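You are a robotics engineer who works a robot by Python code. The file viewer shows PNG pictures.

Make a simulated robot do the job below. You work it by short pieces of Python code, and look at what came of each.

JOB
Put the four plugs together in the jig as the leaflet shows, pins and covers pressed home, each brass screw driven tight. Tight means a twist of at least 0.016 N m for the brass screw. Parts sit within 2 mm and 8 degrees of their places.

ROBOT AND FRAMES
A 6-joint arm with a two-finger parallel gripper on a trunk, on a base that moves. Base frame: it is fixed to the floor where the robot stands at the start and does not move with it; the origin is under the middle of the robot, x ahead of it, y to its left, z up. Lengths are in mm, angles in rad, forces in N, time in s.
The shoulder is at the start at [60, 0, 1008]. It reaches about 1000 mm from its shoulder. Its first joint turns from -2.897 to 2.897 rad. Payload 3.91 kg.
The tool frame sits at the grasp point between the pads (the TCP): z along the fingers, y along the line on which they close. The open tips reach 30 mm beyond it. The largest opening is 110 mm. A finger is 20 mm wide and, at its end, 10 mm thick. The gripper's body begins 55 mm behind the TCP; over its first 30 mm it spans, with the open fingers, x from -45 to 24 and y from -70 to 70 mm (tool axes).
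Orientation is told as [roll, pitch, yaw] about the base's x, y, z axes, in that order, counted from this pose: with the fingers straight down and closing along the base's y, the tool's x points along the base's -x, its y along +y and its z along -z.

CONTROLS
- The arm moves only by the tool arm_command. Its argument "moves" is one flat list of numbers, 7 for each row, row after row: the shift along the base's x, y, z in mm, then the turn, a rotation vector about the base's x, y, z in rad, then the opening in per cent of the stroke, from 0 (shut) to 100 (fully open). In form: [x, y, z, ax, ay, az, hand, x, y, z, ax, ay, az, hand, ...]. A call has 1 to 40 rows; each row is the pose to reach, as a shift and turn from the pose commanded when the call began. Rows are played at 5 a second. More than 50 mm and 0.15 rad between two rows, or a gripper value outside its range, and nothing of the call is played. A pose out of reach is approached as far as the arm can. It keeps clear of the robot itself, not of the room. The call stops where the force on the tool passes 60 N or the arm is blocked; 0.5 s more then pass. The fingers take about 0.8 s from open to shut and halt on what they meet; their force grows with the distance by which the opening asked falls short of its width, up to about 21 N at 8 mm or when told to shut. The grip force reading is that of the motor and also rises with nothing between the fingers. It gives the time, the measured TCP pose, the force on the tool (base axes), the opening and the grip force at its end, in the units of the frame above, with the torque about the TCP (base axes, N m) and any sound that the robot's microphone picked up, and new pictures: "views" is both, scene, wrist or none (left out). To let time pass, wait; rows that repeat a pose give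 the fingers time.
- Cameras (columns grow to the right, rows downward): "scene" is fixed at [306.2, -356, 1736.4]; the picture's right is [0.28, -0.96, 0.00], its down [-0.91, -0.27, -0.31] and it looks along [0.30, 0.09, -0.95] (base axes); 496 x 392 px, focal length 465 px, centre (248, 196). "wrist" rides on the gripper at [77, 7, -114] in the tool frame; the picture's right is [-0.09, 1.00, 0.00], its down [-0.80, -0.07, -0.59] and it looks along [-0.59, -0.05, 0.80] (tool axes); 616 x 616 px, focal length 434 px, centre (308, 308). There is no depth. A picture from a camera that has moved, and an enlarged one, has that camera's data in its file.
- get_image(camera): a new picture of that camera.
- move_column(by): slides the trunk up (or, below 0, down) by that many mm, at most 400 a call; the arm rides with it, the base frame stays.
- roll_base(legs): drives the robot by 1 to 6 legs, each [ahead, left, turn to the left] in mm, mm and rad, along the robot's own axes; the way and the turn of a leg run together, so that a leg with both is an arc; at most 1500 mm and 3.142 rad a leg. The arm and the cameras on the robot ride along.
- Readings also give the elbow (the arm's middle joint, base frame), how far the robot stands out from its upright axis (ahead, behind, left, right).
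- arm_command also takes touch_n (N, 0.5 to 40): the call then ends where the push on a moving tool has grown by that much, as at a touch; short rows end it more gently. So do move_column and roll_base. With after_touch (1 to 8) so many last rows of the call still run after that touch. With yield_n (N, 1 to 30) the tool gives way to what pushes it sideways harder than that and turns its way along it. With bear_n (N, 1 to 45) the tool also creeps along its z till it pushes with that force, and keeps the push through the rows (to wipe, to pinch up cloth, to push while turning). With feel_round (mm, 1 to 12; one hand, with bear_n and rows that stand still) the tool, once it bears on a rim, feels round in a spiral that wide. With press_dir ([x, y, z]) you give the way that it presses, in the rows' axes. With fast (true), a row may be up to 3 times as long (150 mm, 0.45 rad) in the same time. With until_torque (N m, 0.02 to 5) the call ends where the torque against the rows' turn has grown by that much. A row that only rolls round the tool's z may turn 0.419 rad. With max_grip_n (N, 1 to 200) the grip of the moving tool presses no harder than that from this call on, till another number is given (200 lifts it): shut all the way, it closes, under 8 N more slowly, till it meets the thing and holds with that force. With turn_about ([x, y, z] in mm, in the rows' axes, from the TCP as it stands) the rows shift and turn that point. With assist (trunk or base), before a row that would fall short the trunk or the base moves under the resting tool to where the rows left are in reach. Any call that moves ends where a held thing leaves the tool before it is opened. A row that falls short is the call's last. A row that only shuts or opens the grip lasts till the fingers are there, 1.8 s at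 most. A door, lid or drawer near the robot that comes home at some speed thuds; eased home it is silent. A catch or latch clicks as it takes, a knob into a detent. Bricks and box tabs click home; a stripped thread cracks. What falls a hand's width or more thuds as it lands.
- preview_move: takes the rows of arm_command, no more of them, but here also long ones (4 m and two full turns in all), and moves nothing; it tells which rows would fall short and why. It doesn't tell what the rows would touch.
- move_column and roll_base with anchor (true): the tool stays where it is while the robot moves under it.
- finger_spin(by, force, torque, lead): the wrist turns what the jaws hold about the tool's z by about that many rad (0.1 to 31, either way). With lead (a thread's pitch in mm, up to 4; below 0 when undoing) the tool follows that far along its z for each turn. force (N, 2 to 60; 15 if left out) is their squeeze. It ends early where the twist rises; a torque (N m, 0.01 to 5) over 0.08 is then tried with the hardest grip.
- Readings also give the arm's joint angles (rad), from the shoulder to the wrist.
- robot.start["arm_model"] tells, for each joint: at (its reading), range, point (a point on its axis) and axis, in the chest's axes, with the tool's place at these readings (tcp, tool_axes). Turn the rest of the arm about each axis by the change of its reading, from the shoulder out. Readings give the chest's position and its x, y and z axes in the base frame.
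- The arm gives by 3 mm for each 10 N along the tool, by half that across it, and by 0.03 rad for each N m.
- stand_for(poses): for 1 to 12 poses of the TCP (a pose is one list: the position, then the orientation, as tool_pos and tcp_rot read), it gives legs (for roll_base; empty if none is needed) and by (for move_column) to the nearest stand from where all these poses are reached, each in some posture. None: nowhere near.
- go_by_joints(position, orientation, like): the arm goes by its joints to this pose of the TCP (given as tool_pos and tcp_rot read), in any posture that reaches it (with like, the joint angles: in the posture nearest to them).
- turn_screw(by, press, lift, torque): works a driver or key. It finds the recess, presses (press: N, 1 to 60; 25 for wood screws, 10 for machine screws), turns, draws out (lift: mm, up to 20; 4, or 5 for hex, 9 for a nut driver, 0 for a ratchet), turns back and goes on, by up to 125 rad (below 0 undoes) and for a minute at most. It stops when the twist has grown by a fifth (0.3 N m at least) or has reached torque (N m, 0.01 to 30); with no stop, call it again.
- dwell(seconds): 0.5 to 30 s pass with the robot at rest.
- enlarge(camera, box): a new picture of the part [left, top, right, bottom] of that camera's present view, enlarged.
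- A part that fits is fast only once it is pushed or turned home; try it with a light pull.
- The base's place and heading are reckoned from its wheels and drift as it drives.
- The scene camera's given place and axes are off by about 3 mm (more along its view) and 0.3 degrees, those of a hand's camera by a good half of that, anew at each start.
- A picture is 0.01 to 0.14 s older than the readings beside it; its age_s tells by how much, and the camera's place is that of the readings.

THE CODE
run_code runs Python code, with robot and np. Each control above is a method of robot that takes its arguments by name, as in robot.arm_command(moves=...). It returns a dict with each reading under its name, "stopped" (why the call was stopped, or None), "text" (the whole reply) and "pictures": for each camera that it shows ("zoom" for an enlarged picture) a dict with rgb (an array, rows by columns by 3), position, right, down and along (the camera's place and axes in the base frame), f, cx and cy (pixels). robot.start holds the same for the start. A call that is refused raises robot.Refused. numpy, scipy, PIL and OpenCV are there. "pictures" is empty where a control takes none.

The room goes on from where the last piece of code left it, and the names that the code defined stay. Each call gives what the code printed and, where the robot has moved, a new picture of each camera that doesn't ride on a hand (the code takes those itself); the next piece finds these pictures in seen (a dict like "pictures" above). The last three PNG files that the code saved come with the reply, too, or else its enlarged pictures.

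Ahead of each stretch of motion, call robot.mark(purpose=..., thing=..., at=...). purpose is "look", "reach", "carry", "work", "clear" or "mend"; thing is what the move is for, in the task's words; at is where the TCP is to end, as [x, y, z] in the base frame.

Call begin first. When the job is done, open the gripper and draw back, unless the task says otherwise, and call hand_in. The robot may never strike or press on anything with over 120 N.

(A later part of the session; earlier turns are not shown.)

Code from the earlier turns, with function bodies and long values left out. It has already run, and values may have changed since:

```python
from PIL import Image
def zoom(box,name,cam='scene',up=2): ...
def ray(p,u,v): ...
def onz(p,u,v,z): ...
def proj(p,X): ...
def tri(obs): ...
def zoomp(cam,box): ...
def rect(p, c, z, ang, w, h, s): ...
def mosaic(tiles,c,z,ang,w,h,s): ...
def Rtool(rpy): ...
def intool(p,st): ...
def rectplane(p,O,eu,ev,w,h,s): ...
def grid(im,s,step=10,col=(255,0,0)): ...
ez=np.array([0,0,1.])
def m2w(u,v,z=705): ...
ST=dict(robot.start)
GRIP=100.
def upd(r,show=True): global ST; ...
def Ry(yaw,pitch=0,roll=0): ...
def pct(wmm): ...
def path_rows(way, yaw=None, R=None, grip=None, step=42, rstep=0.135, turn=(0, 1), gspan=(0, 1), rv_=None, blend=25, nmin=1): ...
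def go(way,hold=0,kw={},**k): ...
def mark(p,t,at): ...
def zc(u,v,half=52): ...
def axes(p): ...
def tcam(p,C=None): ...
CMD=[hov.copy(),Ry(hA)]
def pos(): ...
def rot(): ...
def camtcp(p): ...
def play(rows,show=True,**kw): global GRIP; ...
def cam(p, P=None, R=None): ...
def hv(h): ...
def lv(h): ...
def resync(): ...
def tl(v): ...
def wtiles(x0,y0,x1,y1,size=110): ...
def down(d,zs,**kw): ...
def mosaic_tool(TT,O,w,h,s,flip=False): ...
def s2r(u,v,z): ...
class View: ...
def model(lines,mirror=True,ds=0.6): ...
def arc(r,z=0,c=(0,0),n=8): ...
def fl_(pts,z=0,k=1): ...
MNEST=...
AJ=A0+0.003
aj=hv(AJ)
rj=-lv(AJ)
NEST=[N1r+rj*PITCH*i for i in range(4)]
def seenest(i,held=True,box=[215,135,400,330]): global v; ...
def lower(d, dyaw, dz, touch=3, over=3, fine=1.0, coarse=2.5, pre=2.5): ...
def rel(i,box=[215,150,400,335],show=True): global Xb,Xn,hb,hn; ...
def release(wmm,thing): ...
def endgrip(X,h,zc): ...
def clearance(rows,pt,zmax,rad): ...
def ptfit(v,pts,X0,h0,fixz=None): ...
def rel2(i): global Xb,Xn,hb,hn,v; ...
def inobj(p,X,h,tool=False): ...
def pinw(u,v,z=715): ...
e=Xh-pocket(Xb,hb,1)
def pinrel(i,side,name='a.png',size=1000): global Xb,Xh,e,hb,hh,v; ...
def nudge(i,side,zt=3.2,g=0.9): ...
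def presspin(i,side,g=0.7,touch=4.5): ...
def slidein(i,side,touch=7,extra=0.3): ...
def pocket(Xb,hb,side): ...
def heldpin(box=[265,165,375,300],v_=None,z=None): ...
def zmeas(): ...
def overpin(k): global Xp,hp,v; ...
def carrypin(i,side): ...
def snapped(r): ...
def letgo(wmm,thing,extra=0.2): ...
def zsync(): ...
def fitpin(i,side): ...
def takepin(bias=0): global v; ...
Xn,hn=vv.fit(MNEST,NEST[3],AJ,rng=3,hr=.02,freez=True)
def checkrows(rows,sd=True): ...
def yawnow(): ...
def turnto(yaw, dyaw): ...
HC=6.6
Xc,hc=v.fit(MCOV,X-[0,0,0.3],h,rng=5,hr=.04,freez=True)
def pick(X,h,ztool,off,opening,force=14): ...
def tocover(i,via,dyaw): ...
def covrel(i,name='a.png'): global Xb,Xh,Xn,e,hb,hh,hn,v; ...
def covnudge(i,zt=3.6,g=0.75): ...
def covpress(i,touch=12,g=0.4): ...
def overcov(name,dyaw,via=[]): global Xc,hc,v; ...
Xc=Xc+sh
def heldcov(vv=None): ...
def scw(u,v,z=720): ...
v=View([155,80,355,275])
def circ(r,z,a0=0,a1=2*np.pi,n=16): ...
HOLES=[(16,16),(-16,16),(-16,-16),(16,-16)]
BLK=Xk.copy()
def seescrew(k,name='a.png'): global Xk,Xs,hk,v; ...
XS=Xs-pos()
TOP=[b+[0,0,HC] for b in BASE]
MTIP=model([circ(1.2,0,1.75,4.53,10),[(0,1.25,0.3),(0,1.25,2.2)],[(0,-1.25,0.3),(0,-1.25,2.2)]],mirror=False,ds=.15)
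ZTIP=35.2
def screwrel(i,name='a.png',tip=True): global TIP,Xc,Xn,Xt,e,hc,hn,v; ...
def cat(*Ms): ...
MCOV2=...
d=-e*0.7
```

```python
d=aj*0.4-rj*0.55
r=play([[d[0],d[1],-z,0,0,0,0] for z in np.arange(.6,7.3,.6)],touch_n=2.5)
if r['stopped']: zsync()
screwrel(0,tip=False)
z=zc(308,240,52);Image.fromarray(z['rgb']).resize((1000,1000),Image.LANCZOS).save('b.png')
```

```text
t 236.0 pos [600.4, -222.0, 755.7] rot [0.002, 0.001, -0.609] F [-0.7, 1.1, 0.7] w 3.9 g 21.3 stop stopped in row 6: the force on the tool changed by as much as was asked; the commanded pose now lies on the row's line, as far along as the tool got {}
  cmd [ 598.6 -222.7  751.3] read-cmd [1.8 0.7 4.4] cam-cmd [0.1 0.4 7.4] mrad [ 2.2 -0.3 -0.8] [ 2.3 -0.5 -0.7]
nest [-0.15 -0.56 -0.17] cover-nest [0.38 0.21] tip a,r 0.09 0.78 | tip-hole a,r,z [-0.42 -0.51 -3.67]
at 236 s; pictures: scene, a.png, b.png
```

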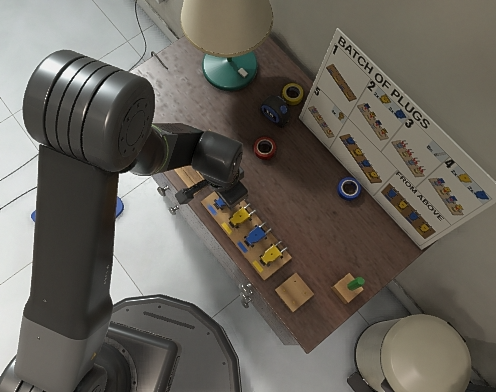

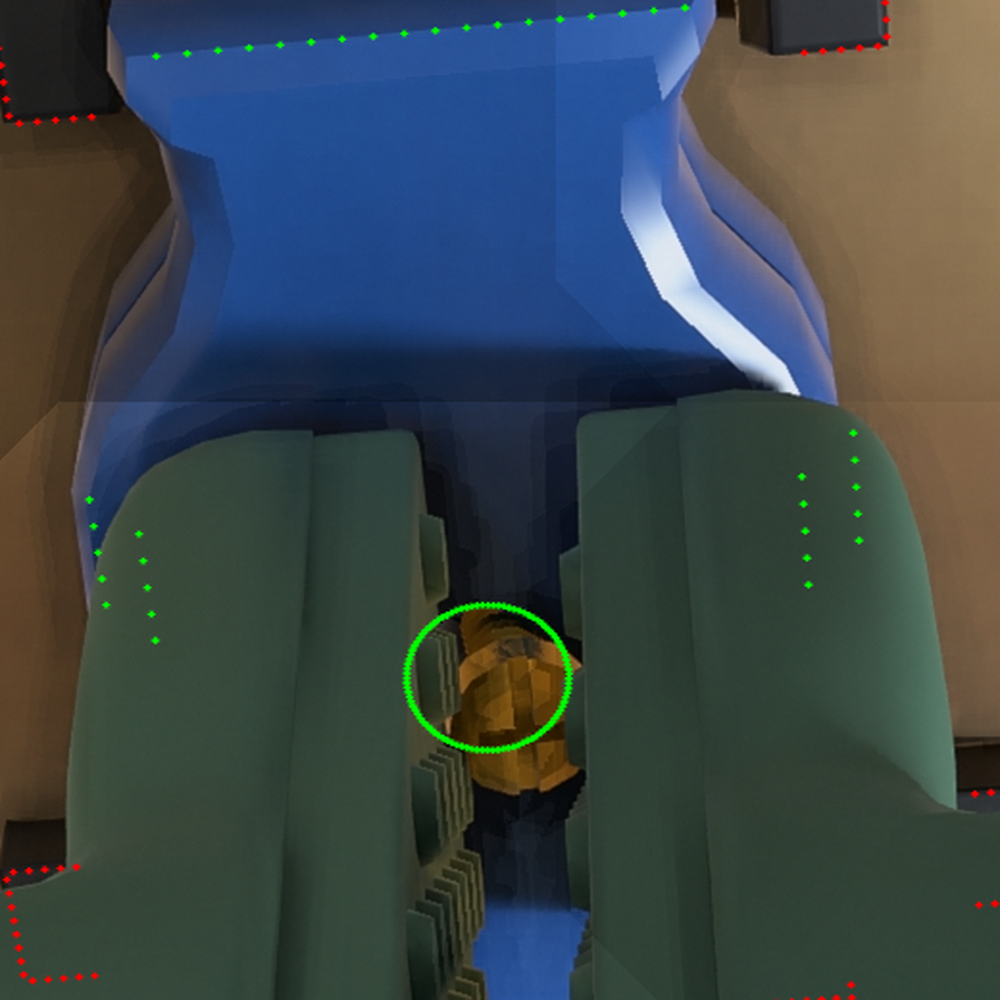

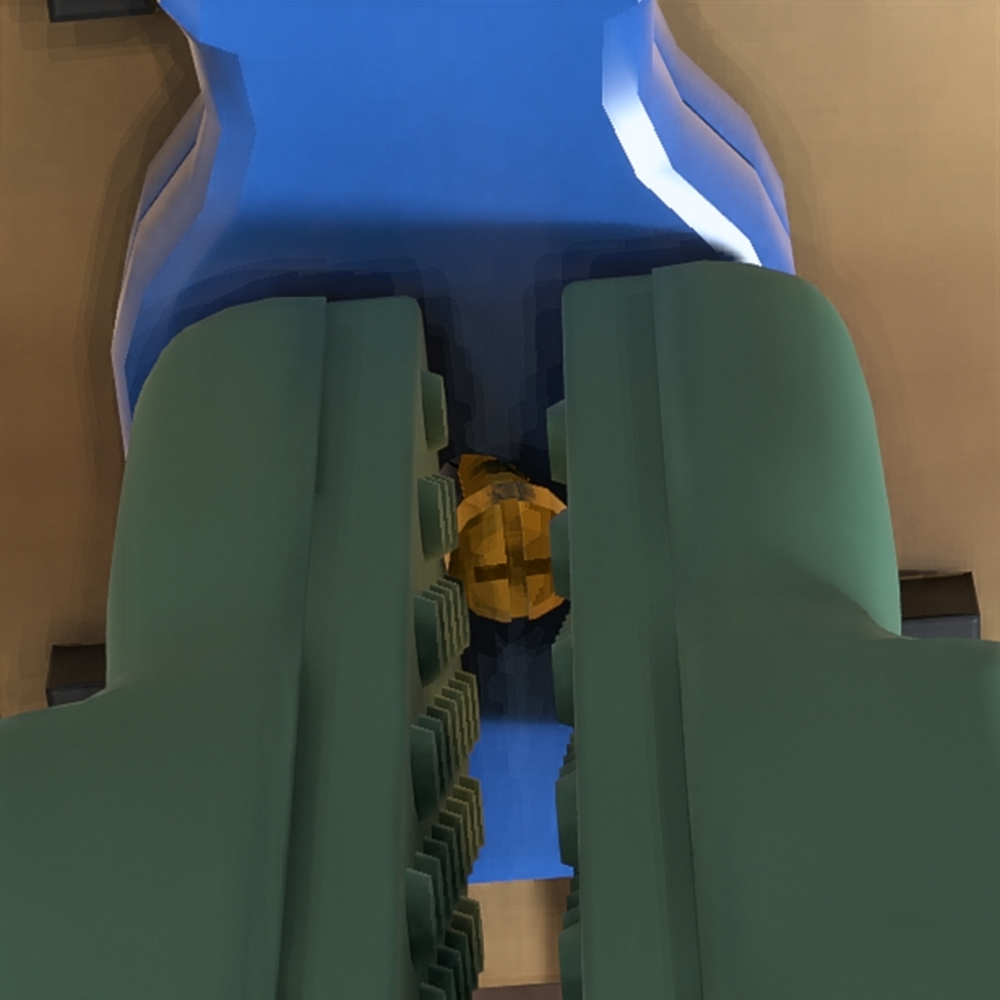

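```python
d=aj*0.2+rj*0.8
r=play([[d[0],d[1],-z,0,0,0,0] for z in np.arange(0,4,.5)],touch_n=3)
if r['stopped']: zsync()
MCOV3=cat(model([[(16.8,0,-.9),(16.8,1.6,-.9)]],ds=.2),model([[(-7,13.05,-2.5),(-9.3,12.2,-2.5),(-12.1,9.8,-2.5)],[(-22.45,0,-.9),(-22.45,8.9,-.9)],[(-23.2,3,-HC),(-23.2,9.5,-HC)],[(-23.2,9.55,-2.5),(-21.5,9.55,-2.5)]],ds=.4))
screwrel(0,tip=False);print(r['torque'])
z=zc(308,240,52);Image.fromarray(z['rgb']).resize((1000,1000),Image.LANCZOS).save('b.png')
```

```text
t 237.9 pos [597.8, -223.4, 755.9] rot [0.002, 0.001, -0.609] F [-0.4, -0.8, 0.4] w 3.9 g 21.1 stop stopped in row 7: the force on the tool changed by as much as was asked; the commanded pose now lies on the row's line, as far along as the tool got {}
  cmd [ 598.3 -223.5  753.2] read-cmd [-0.5  0.1  2.7] cam-cmd [-0.2 -0.5  3. ] mrad [ 2.2 -0.3 -0.8] [0.4 1.  0.3]
nest [ 0.68 -0.78 -1.09] cover-nest [-0.4   1.21] tip a,r 0.09 0.78 | tip-hole a,r,z [-0.24 -0.42 -3.9 ]
[0.0, 0.01, 0.01]
at 238 s; pictures: scene, a.png, b.png
```

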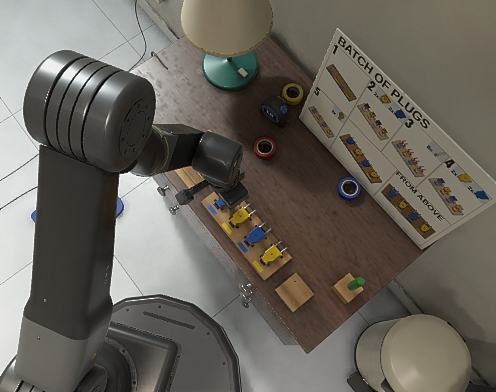

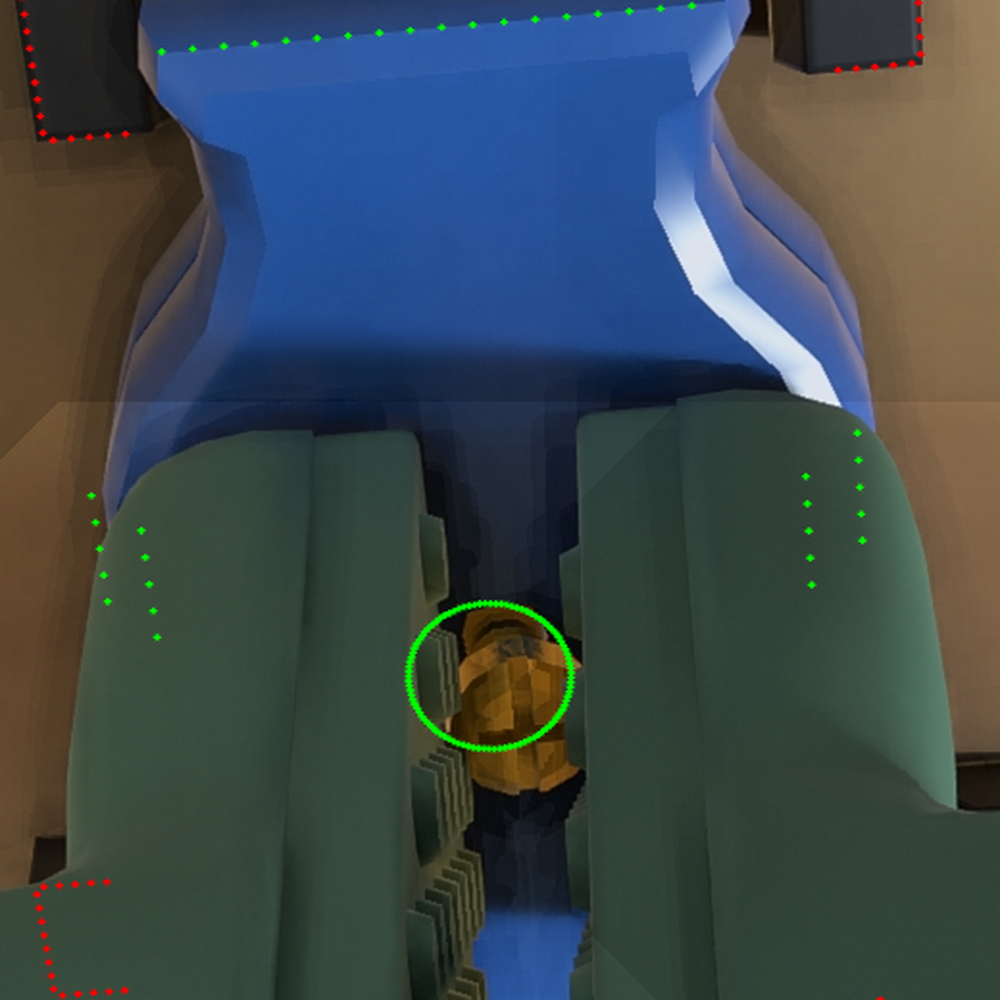

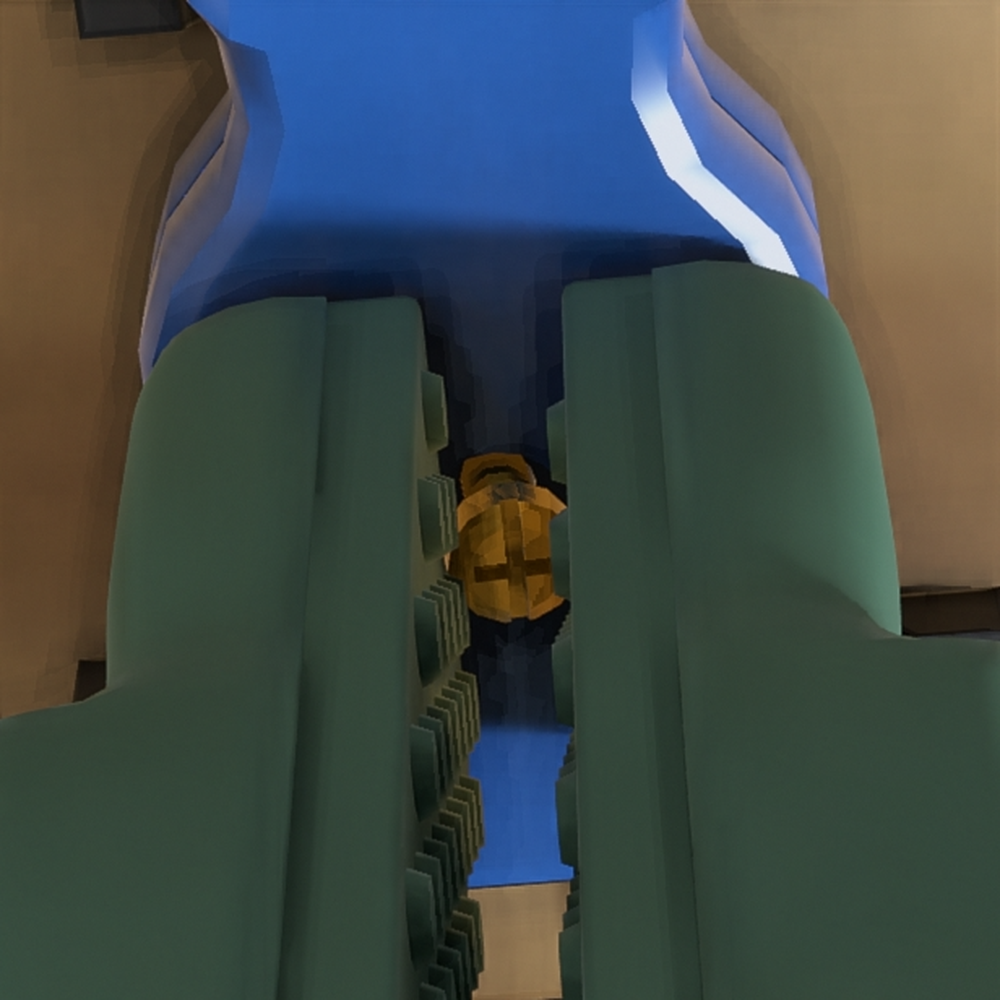

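```python
letgo(9,'brass screw',extra=0.3)
screwrel(0,tip=False)
z=zc(308,240,52);Image.fromarray(z['rgb']).resize((1232,1232),Image.LANCZOS).save('b.png')
```

```text
t 238.9 pos [598.8, -223.5, 756.4] rot [0.002, 0.003, -0.609] F [-0.2, 0.3, 0.3] w 9.5 g 0.0 stop None {'mean force': [0.14, -0.13, 0.07]}
  cmd [ 598.3 -223.5  756. ] read-cmd [ 0.5 -0.   0.4] cam-cmd [-0.7 -0.   1.1] mrad [ 3.4  1.3 -0.8] [ 2.5  1.1 -1. ]
nest [ 0.17 -1.2  -0.78] cover-nest [-0.32  0.66] tip a,r 0.09 0.78 | tip-hole a,r,z [-0.15 -0.51 -3.75]
at 239 s; pictures: scene, a.png, b.png
```

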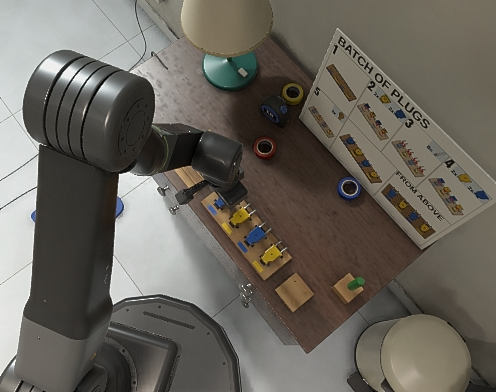

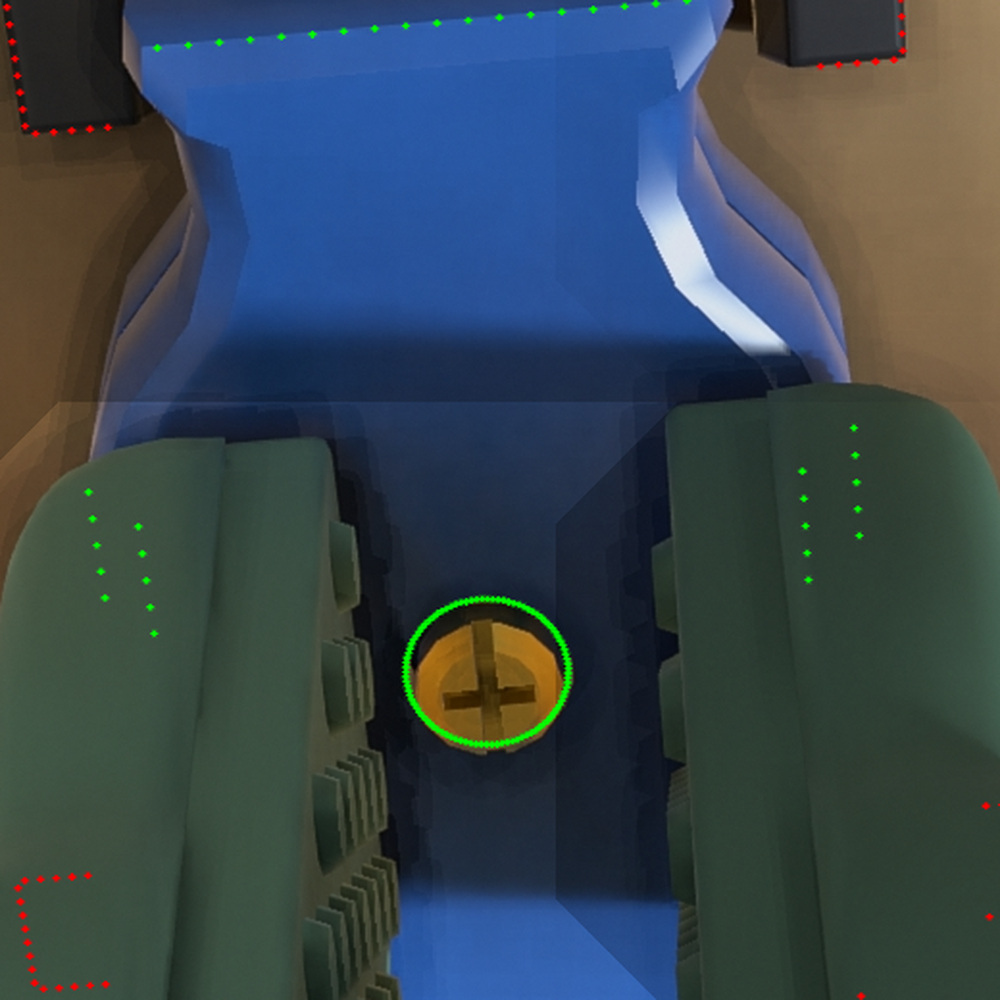

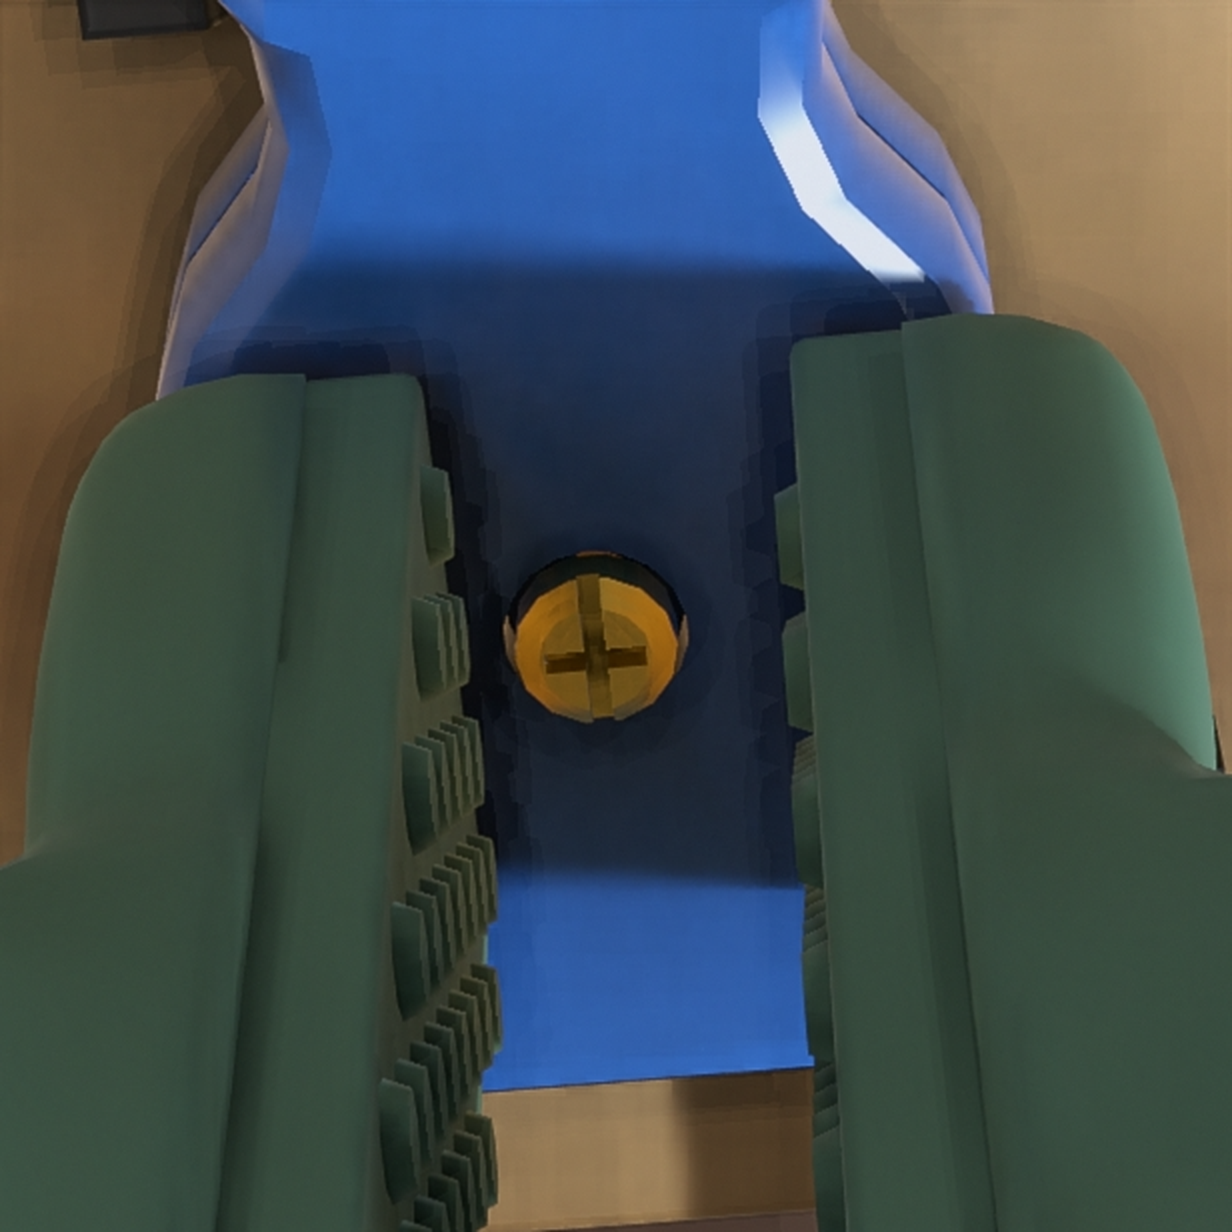

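```python
def fetchscrew(k,i):
    global XS
    H=BLK+hv(AJ)*HOLES[k][0]+lv(AJ)*HOLES[k][1]+[0,0,4.45];G=H+[0,0,27.6]
    mark('reach','brass screw',G)
    p=pos()
    rows=path_rows([p+[0,0,18],G+[0,0,26],G+[0,0,5]],yaw=AJ,grip=pct(12),gspan=(0.3,0.7),step=35,blend=20)
    o=checkrows(rows);assert o.min()>12
    play(rows);seescrew(k,'c.png');assert v.sc>0.025
    d=Xs+[0,0,27.6]-pos()
    play([[d[0]*.9,d[1]*.9,d[2]*.6,0,0,0,GRIP],[d[0]*.9,d[1]*.9,d[2],0,0,0,GRIP]]);seescrew(k,'c.png');assert v.sc>0.025
    d=Xs+[0,0,27.6]-pos()-rj*0.15;dr=d@rj;assert abs(dr)<2 and abs(d[2])<1.8
    d=rj*(dr*.7 if abs(dr)>.35 else 0)+ez*(d[2]*.7 if abs(d[2])>.6 else 0)
    r=play(([[*d,0,0,0,GRIP]] if np.any(d) else [])+[[*d,0,0,0,0]],max_grip_n=200);assert 3<r['width']<5.2
    T=TOP[i]+[0,0,ZTIP+5.5]
    mark('carry','brass screw',T-[0,0,9.5])
    p=pos();rows=[[0,0,3,0,0,0,0],[0,0,8,0,0,0,0]]
    CMD[0]=p+[0,0,8];rr=path_rows([p+[0,0,30],T+[0,0,10],T],step=35,blend=18);CMD[0]=p
    play(rows+[[q[0],q[1],q[2]+8]+q[3:] for q in rr])
    screwrel(i)
fetchscrew(1,1)
```

```text
clear of driver, leaflet, lamp [ 72. 246. 184.]
t 241.5 pos [437.0, -401.7, 751.2] rot [0.002, -0.001, -0.609] F [-0.3, 0.4, -0.3] w 11.5 g 0.0 stop None {}
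  cmd [ 436.1 -403.6  750.3] read-cmd [0.9 1.9 0.9] cam-cmd [-0.9  1.1  2.2] mrad [ 1.1 -2.  -0.8] [-1.6 -1.2  0.2]
block [ 0.89 -2.89 -0.84] screw-hole [ 0.07 -0.16] screw-tcp a,r,z [  2.47   1.68 -33.44] 0.0382
t 242.5 pos [436.0, -405.7, 746.1] rot [0.002, -0.001, -0.609] F [2.3, 0.3, 2.2] w 11.3 g 0.1 stop None {}
  cmd [ 437.1 -406.1  744.5] read-cmd [-1.1  0.4  1.6] cam-cmd [-1.   0.2  2.3] mrad [ 1.1 -2.  -0.8] [-0.5 -3.7  1.7]
block [ 0.63 -2.82 -0.8 ] screw-hole [ 0.07 -0.12] screw-tcp a,r,z [  0.     0.29 -27.56] 0.0372
t 243.3 pos [436.0, -405.7, 746.1] rot [0.001, 0.001, -0.609] F [-0.4, -0.7, 1.4] w 3.9 g 20.7 stop None {'mean force': [0.2, -0.25, 2.1]}
  cmd [ 437.1 -406.1  744.5] read-cmd [-1.1  0.4  1.6] cam-cmd [-1.   0.3  2.3] mrad [ 1.4  0.2 -0.8] [ 0.4 -1.9  1.4]
t 245.9 pos [567.0, -270.3, 765.8] rot [0.002, -0.001, -0.609] F [-0.6, 0.6, 0.6] w 3.9 g 20.6 stop None {}
  cmd [ 566.8 -268.3  766. ] read-cmd [ 0.2 -2.  -0.2] cam-cmd [-0.6 -2.7  0.6] mrad [ 1.1 -2.  -0.8] [-1.8 -0.7  1.1]
nest [-0.49  1.05  0.12] cover-nest [ 0.32 -0.48] tip a,r -0.18 0.05 | tip-hole a,r,z [0.5  1.11 5.33]
at 246 s; pictures: scene, c.png, a.png, b.png
```

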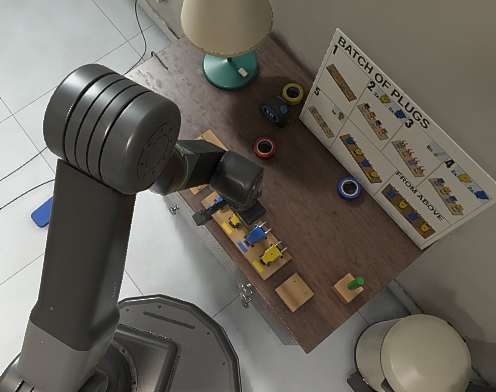

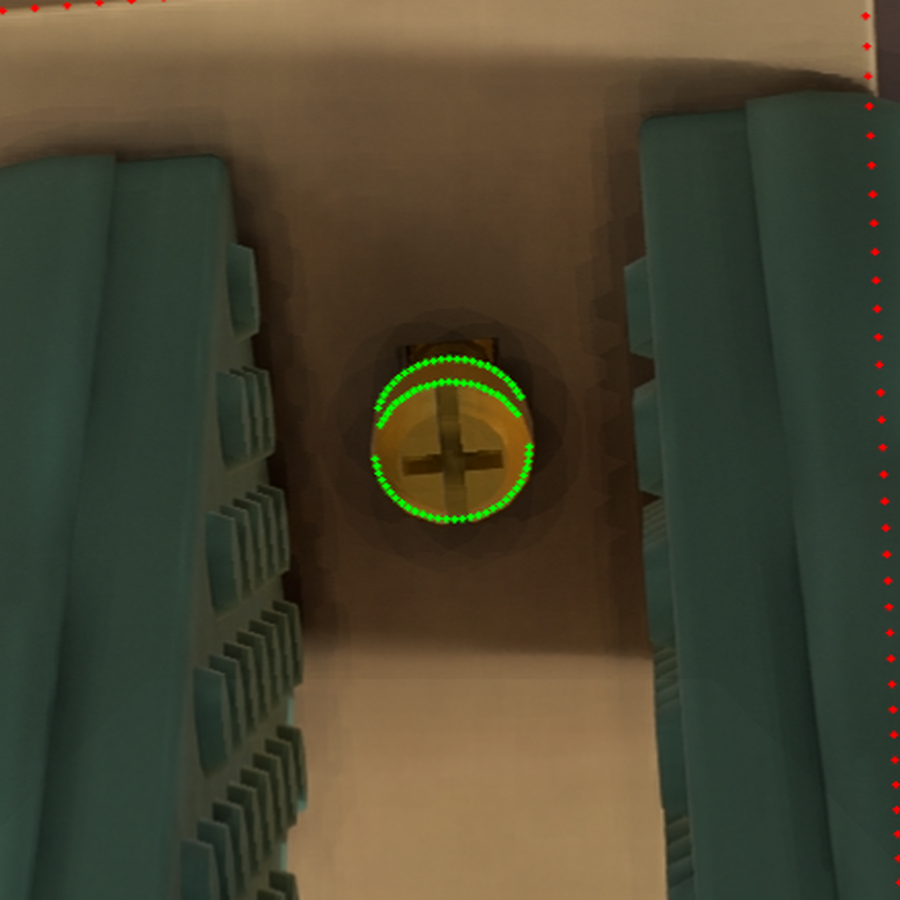

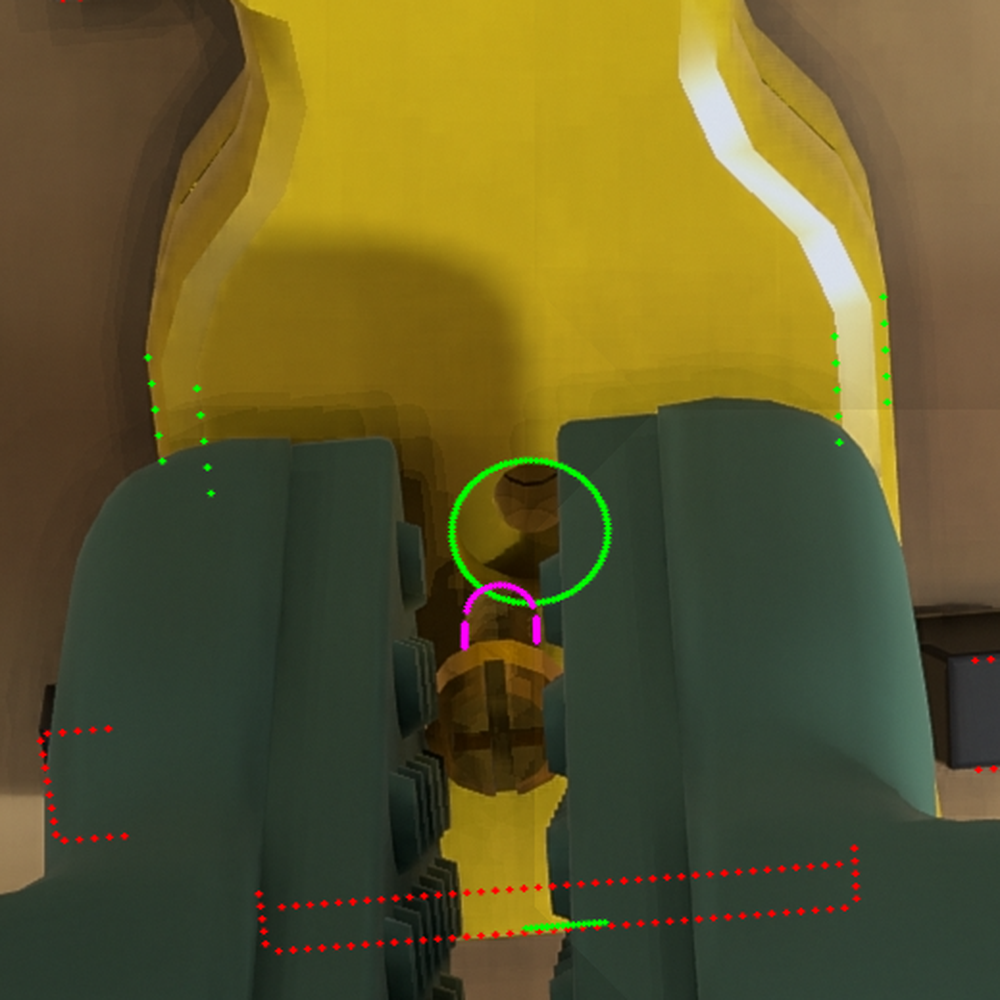

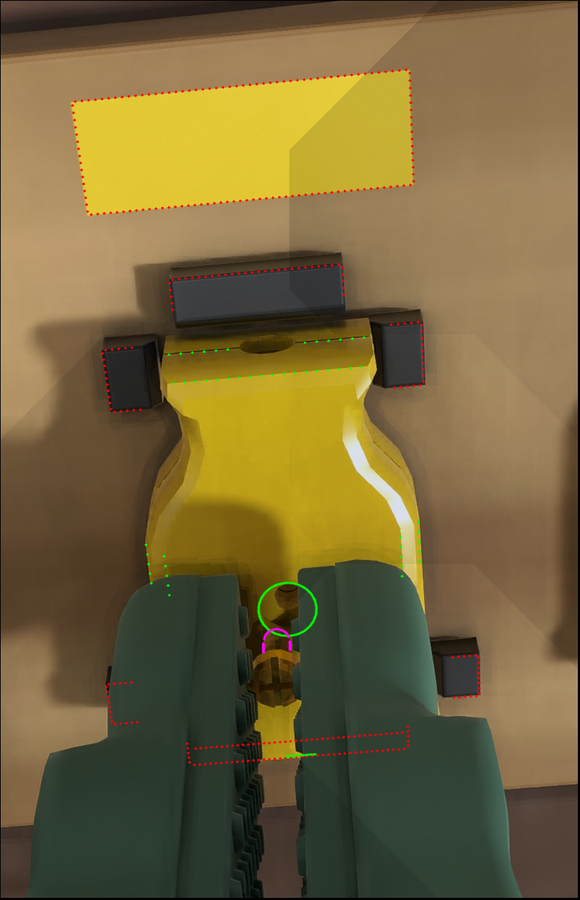

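```python
def feedscrew(i):
    d=-e*0.8;z0=e[2]
    zs=list(np.linspace(0,z0,int(np.ceil(z0/2.2))+1)[1:])+list(np.arange(z0+.9,z0+7,.8))
    r=play([[d[0],d[1],-z,0,0,0,0] for z in zs],touch_n=2.5)
    if r['stopped']: zsync()
    screwrel(i,tip=False);return r
r=feedscrew(1)
```

```text
t 248.7 pos [566.2, -267.1, 755.9] rot [0.001, 0.001, -0.609] F [-0.2, 0.3, 3.4] w 3.9 g 21.0 stop stopped in row 11: the force on the tool changed by as much as was asked; the commanded pose now lies on the row's line, as far along as the tool got {}
  cmd [ 567.  -267.4  754.2] read-cmd [-0.8  0.3  1.7] cam-cmd [-1.5 -1.5  3.4] mrad [ 1.4  0.2 -0.8] [-2.7 -2.5  0.2]
nest [ 0.7  -0.58  0.04] cover-nest [-0.28 -0.42] tip a,r -0.18 0.05 | tip-hole a,r,z [-1.21 -0.49 -4.35]
at 249 s; pictures: scene, a.png, b.png
```

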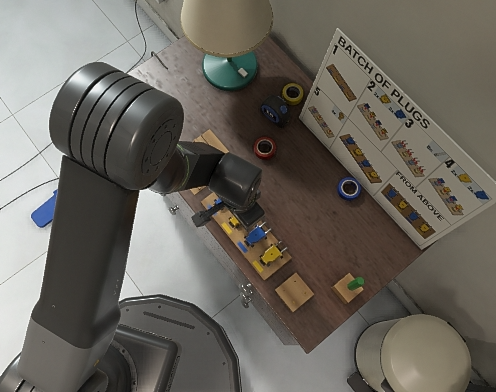

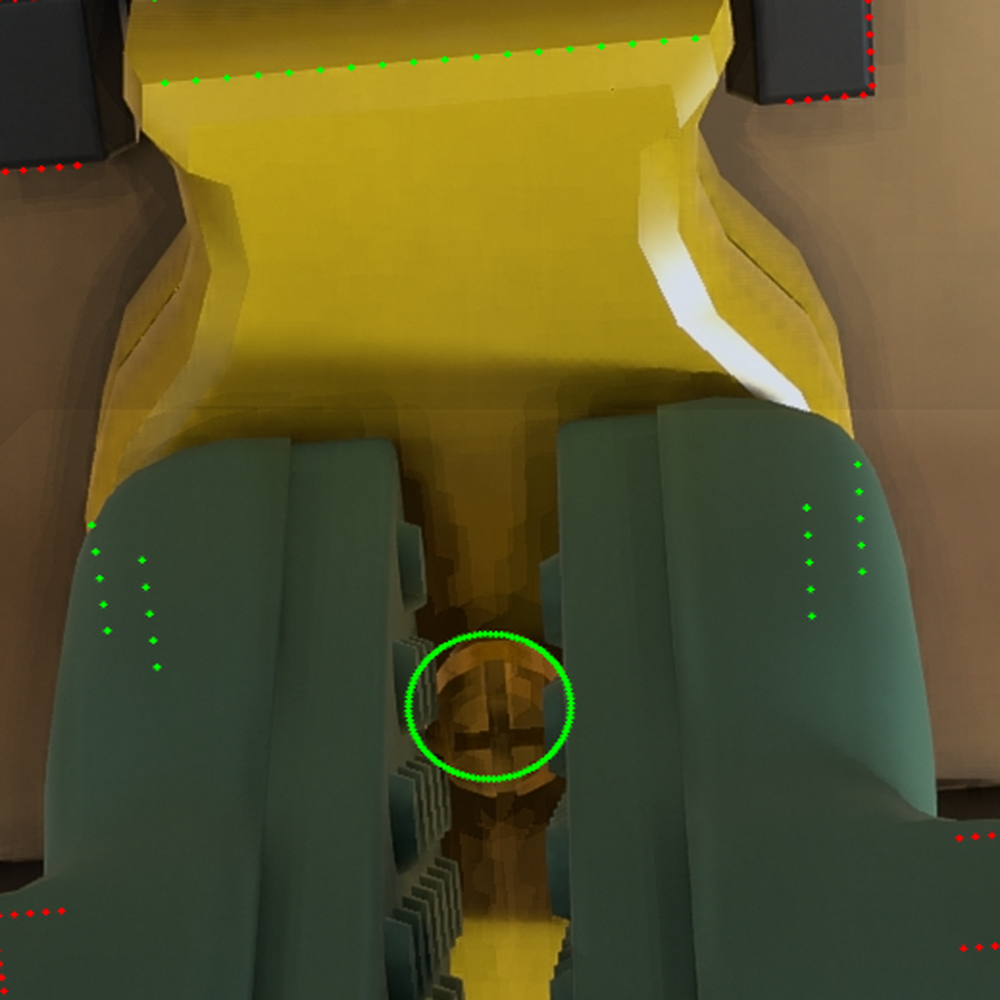

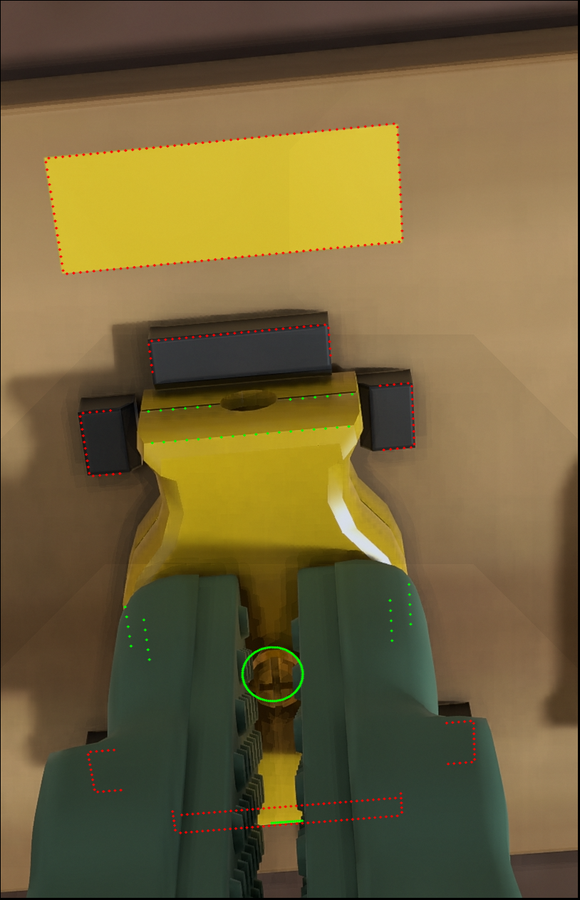

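```python
def dropscrew(i):
    mark('clear','brass screw',pos()+[0,0,20])
    d=-e*0.55 if np.linalg.norm(e[:2])>0.7 else e*0;d[2]=max(0,ST['ft_force'][2])*0.3+0.4
    r=play([[*d,0,0,0,0],[*d,0,0,0,pct(9)],[*d,0,0,0,pct(9)]])
    z=zc(308,240,52);Image.fromarray(z['rgb']).resize((900,900),Image.LANCZOS).save('d.png')
dropscrew(1)
```

```text
t 250.1 pos [568.3, -268.2, 758.1] rot [0.001, 0.001, -0.609] F [-1.2, 0.6, 0.5] w 9.9 g 0.0 stop None {'mean force': [0.01, 0.02, 0.28]}
  cmd [ 567.4 -268.   757.7] read-cmd [ 0.9 -0.2  0.4] cam-cmd [ 0.1 -0.7  1.3] mrad [ 1.4  0.2 -0.8] [-1.2 -0.3  0.5]
at 250 s; pictures: scene, d.png
```

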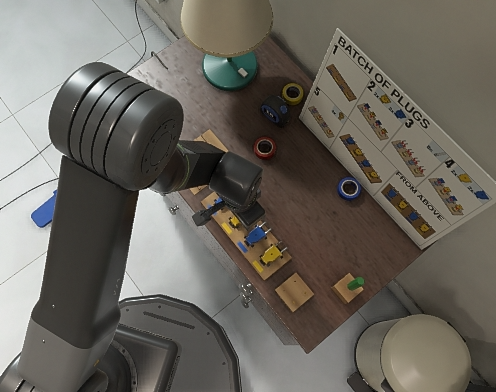

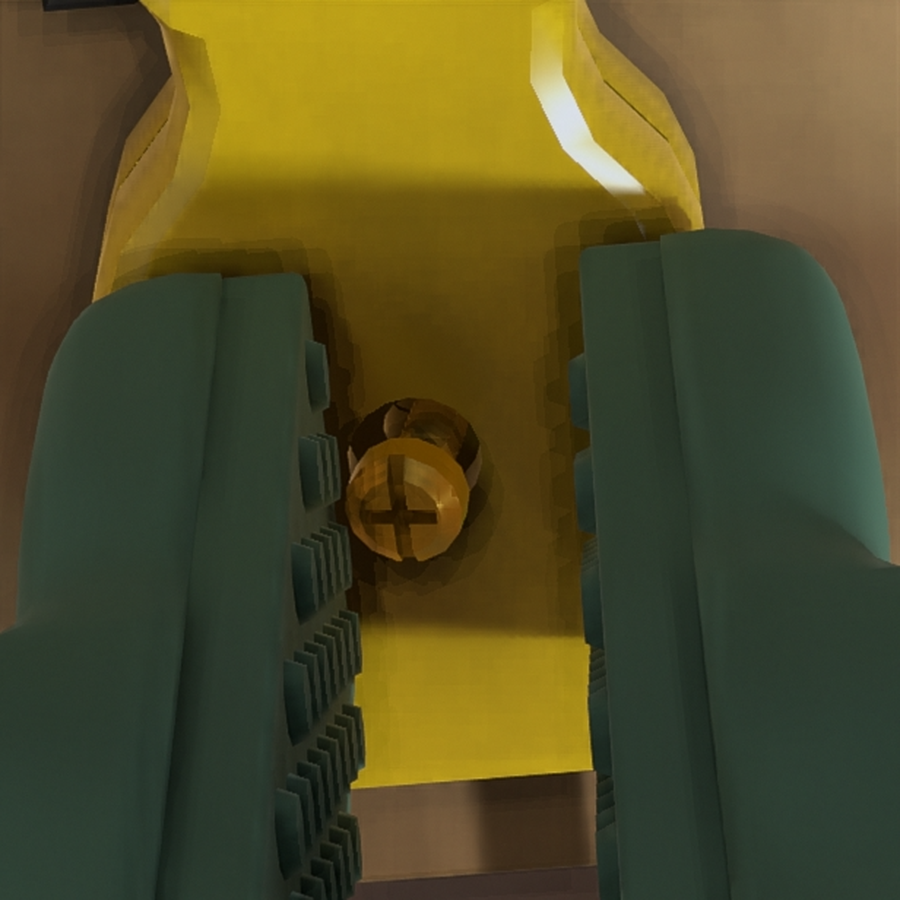

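```python
mark('mend','brass screw',pos()+[0,0,-1])
d=rj*0.6
r=play([[0,0,-0.3,0,0,0,pct(6.5)],[d[0],d[1],-0.7,0,0,0,0]],max_grip_n=200)
z=zc(308,240,52);Image.fromarray(z['rgb']).resize((1232,1232),Image.LANCZOS).save('d.png')
screwrel(1,tip=False)
```

```text
t 251.1 pos [567.4, -268.1, 757.0] rot [0.0, 0.002, -0.607] F [0.5, -0.1, -0.4] w 4.0 g 20.8 stop None {}
  cmd [ 567.  -268.5  757. ] read-cmd [0.4 0.4 0. ] cam-cmd [ 0.8 -1.9  0.8] mrad [1.1 1.6 1.2] [-2.1  0.3  0.9]
nest [-0.08 -0.3   0.29] cover-nest [-0.04  0.28] tip a,r -0.18 0.05 | tip-hole a,r,z [ 0.01 -0.54 -3.87]
at 251 s; pictures: scene, d.png, a.png, b.png
```

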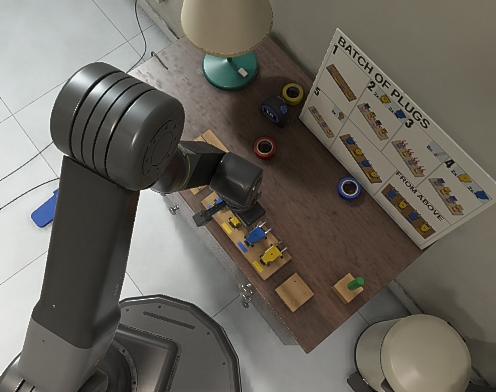

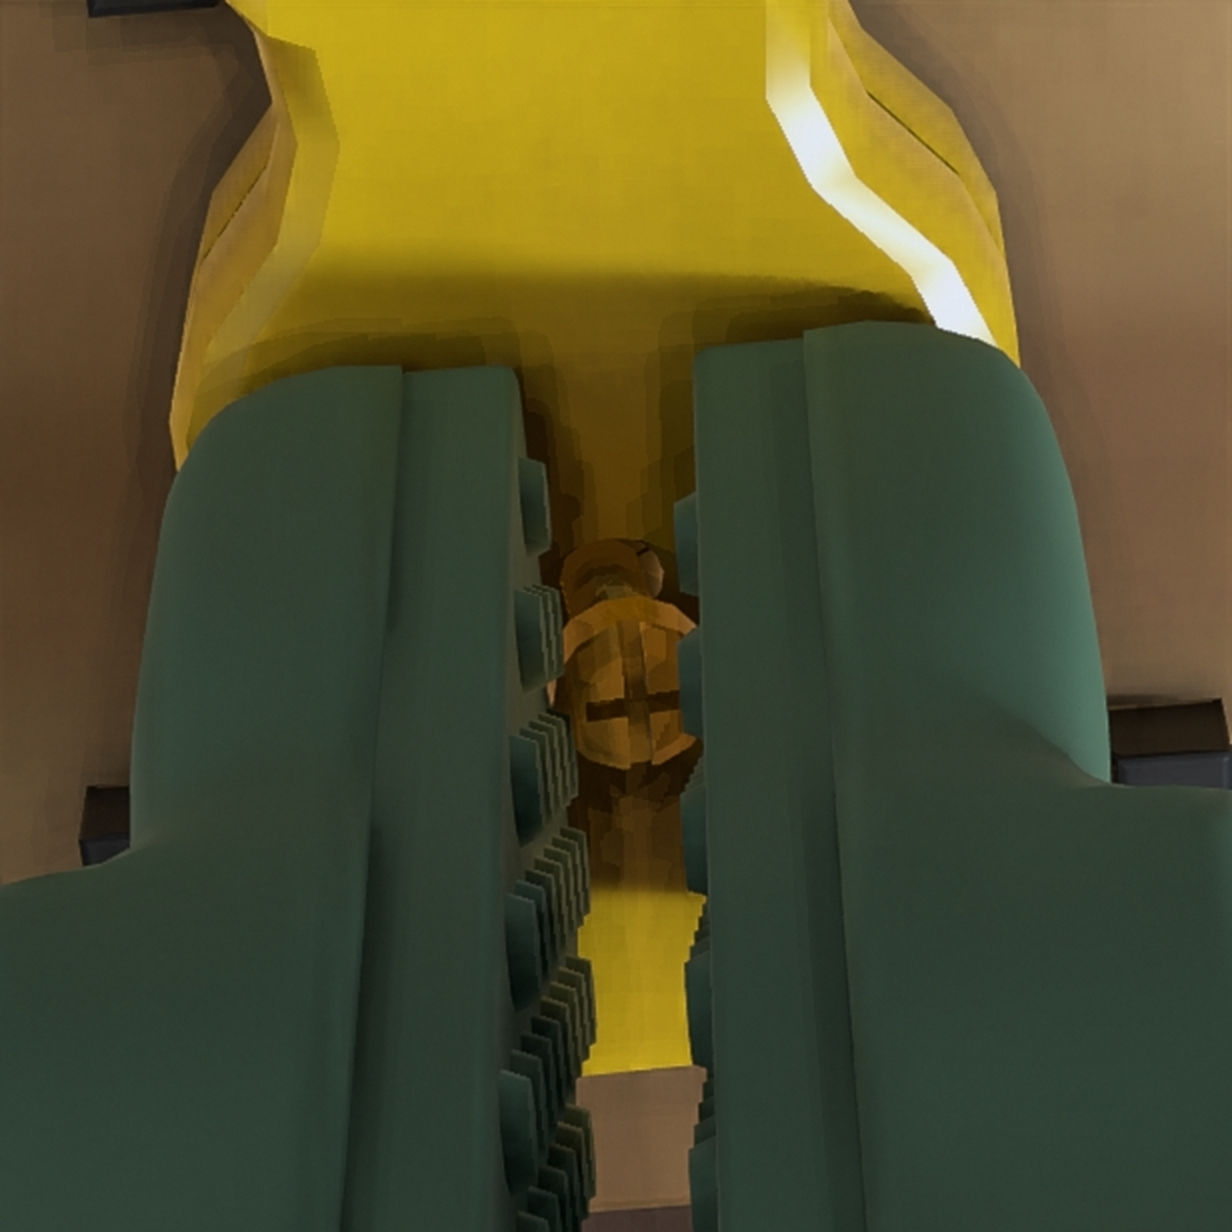

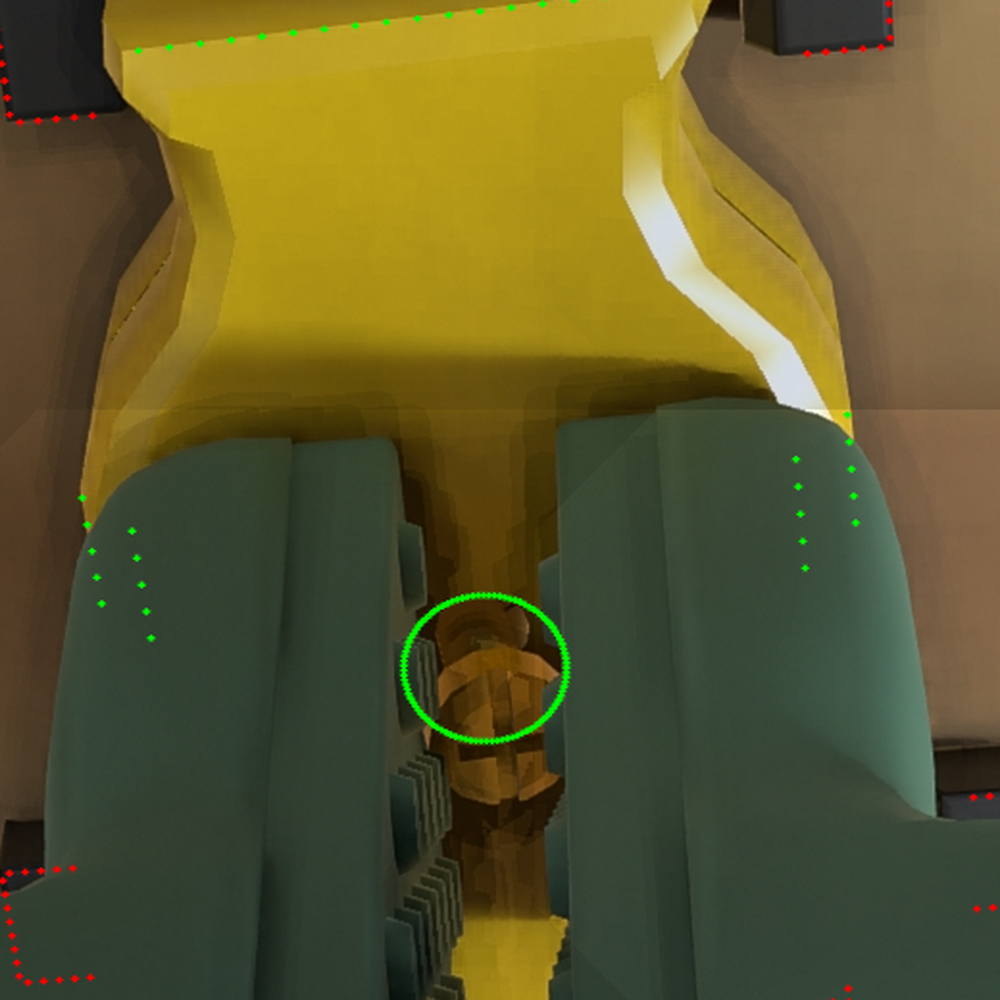

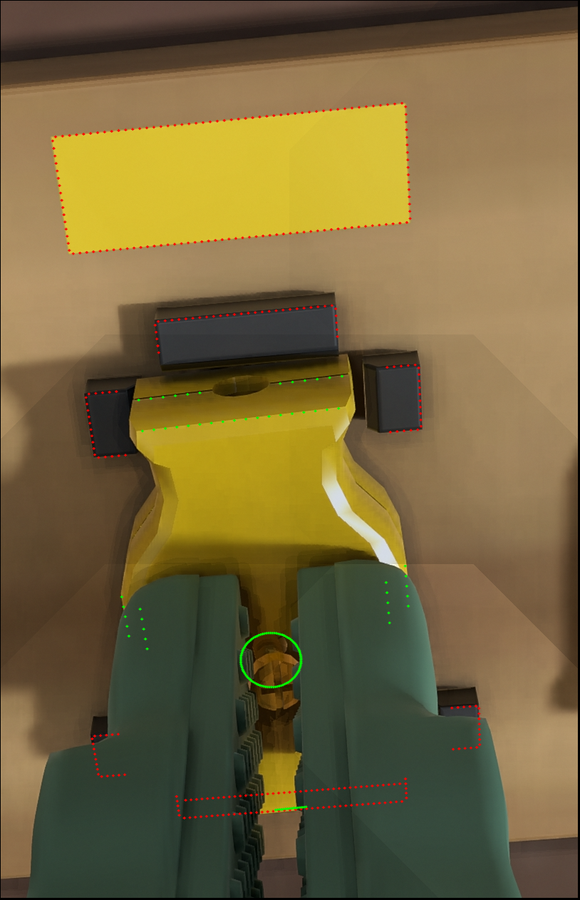

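```python
d=-rj*0.25
r=play([[d[0],d[1],-z,0,0,0,0] for z in np.arange(.4,4,.4)],touch_n=2.5)
if r['stopped']: zsync()
z=zc(308,240,52);Image.fromarray(z['rgb']).resize((1232,1232),Image.LANCZOS).save('d.png')
screwrel(1,tip=False)
```

```text
t 253.1 pos [566.9, -268.3, 755.4] rot [0.0, 0.002, -0.607] F [0.4, -1.1, 0.0] w 4.0 g 21.4 stop stopped in row 7: the force on the tool changed by as much as was asked; the commanded pose now lies on the row's line, as far along as the tool got {}
  cmd [ 567.2 -268.3  753.4] read-cmd [-0.3 -0.   2. ] cam-cmd [-0.5 -1.5  3.5] mrad [1.1 1.6 1.2] [-2.6  2.  -0.4]
nest [ 0.67 -0.49 -0.61] cover-nest [-0.36  0.95] tip a,r -0.18 0.05 | tip-hole a,r,z [-0.39 -1.19 -4.28]
at 253 s; pictures: scene, d.png, a.png, b.png
```

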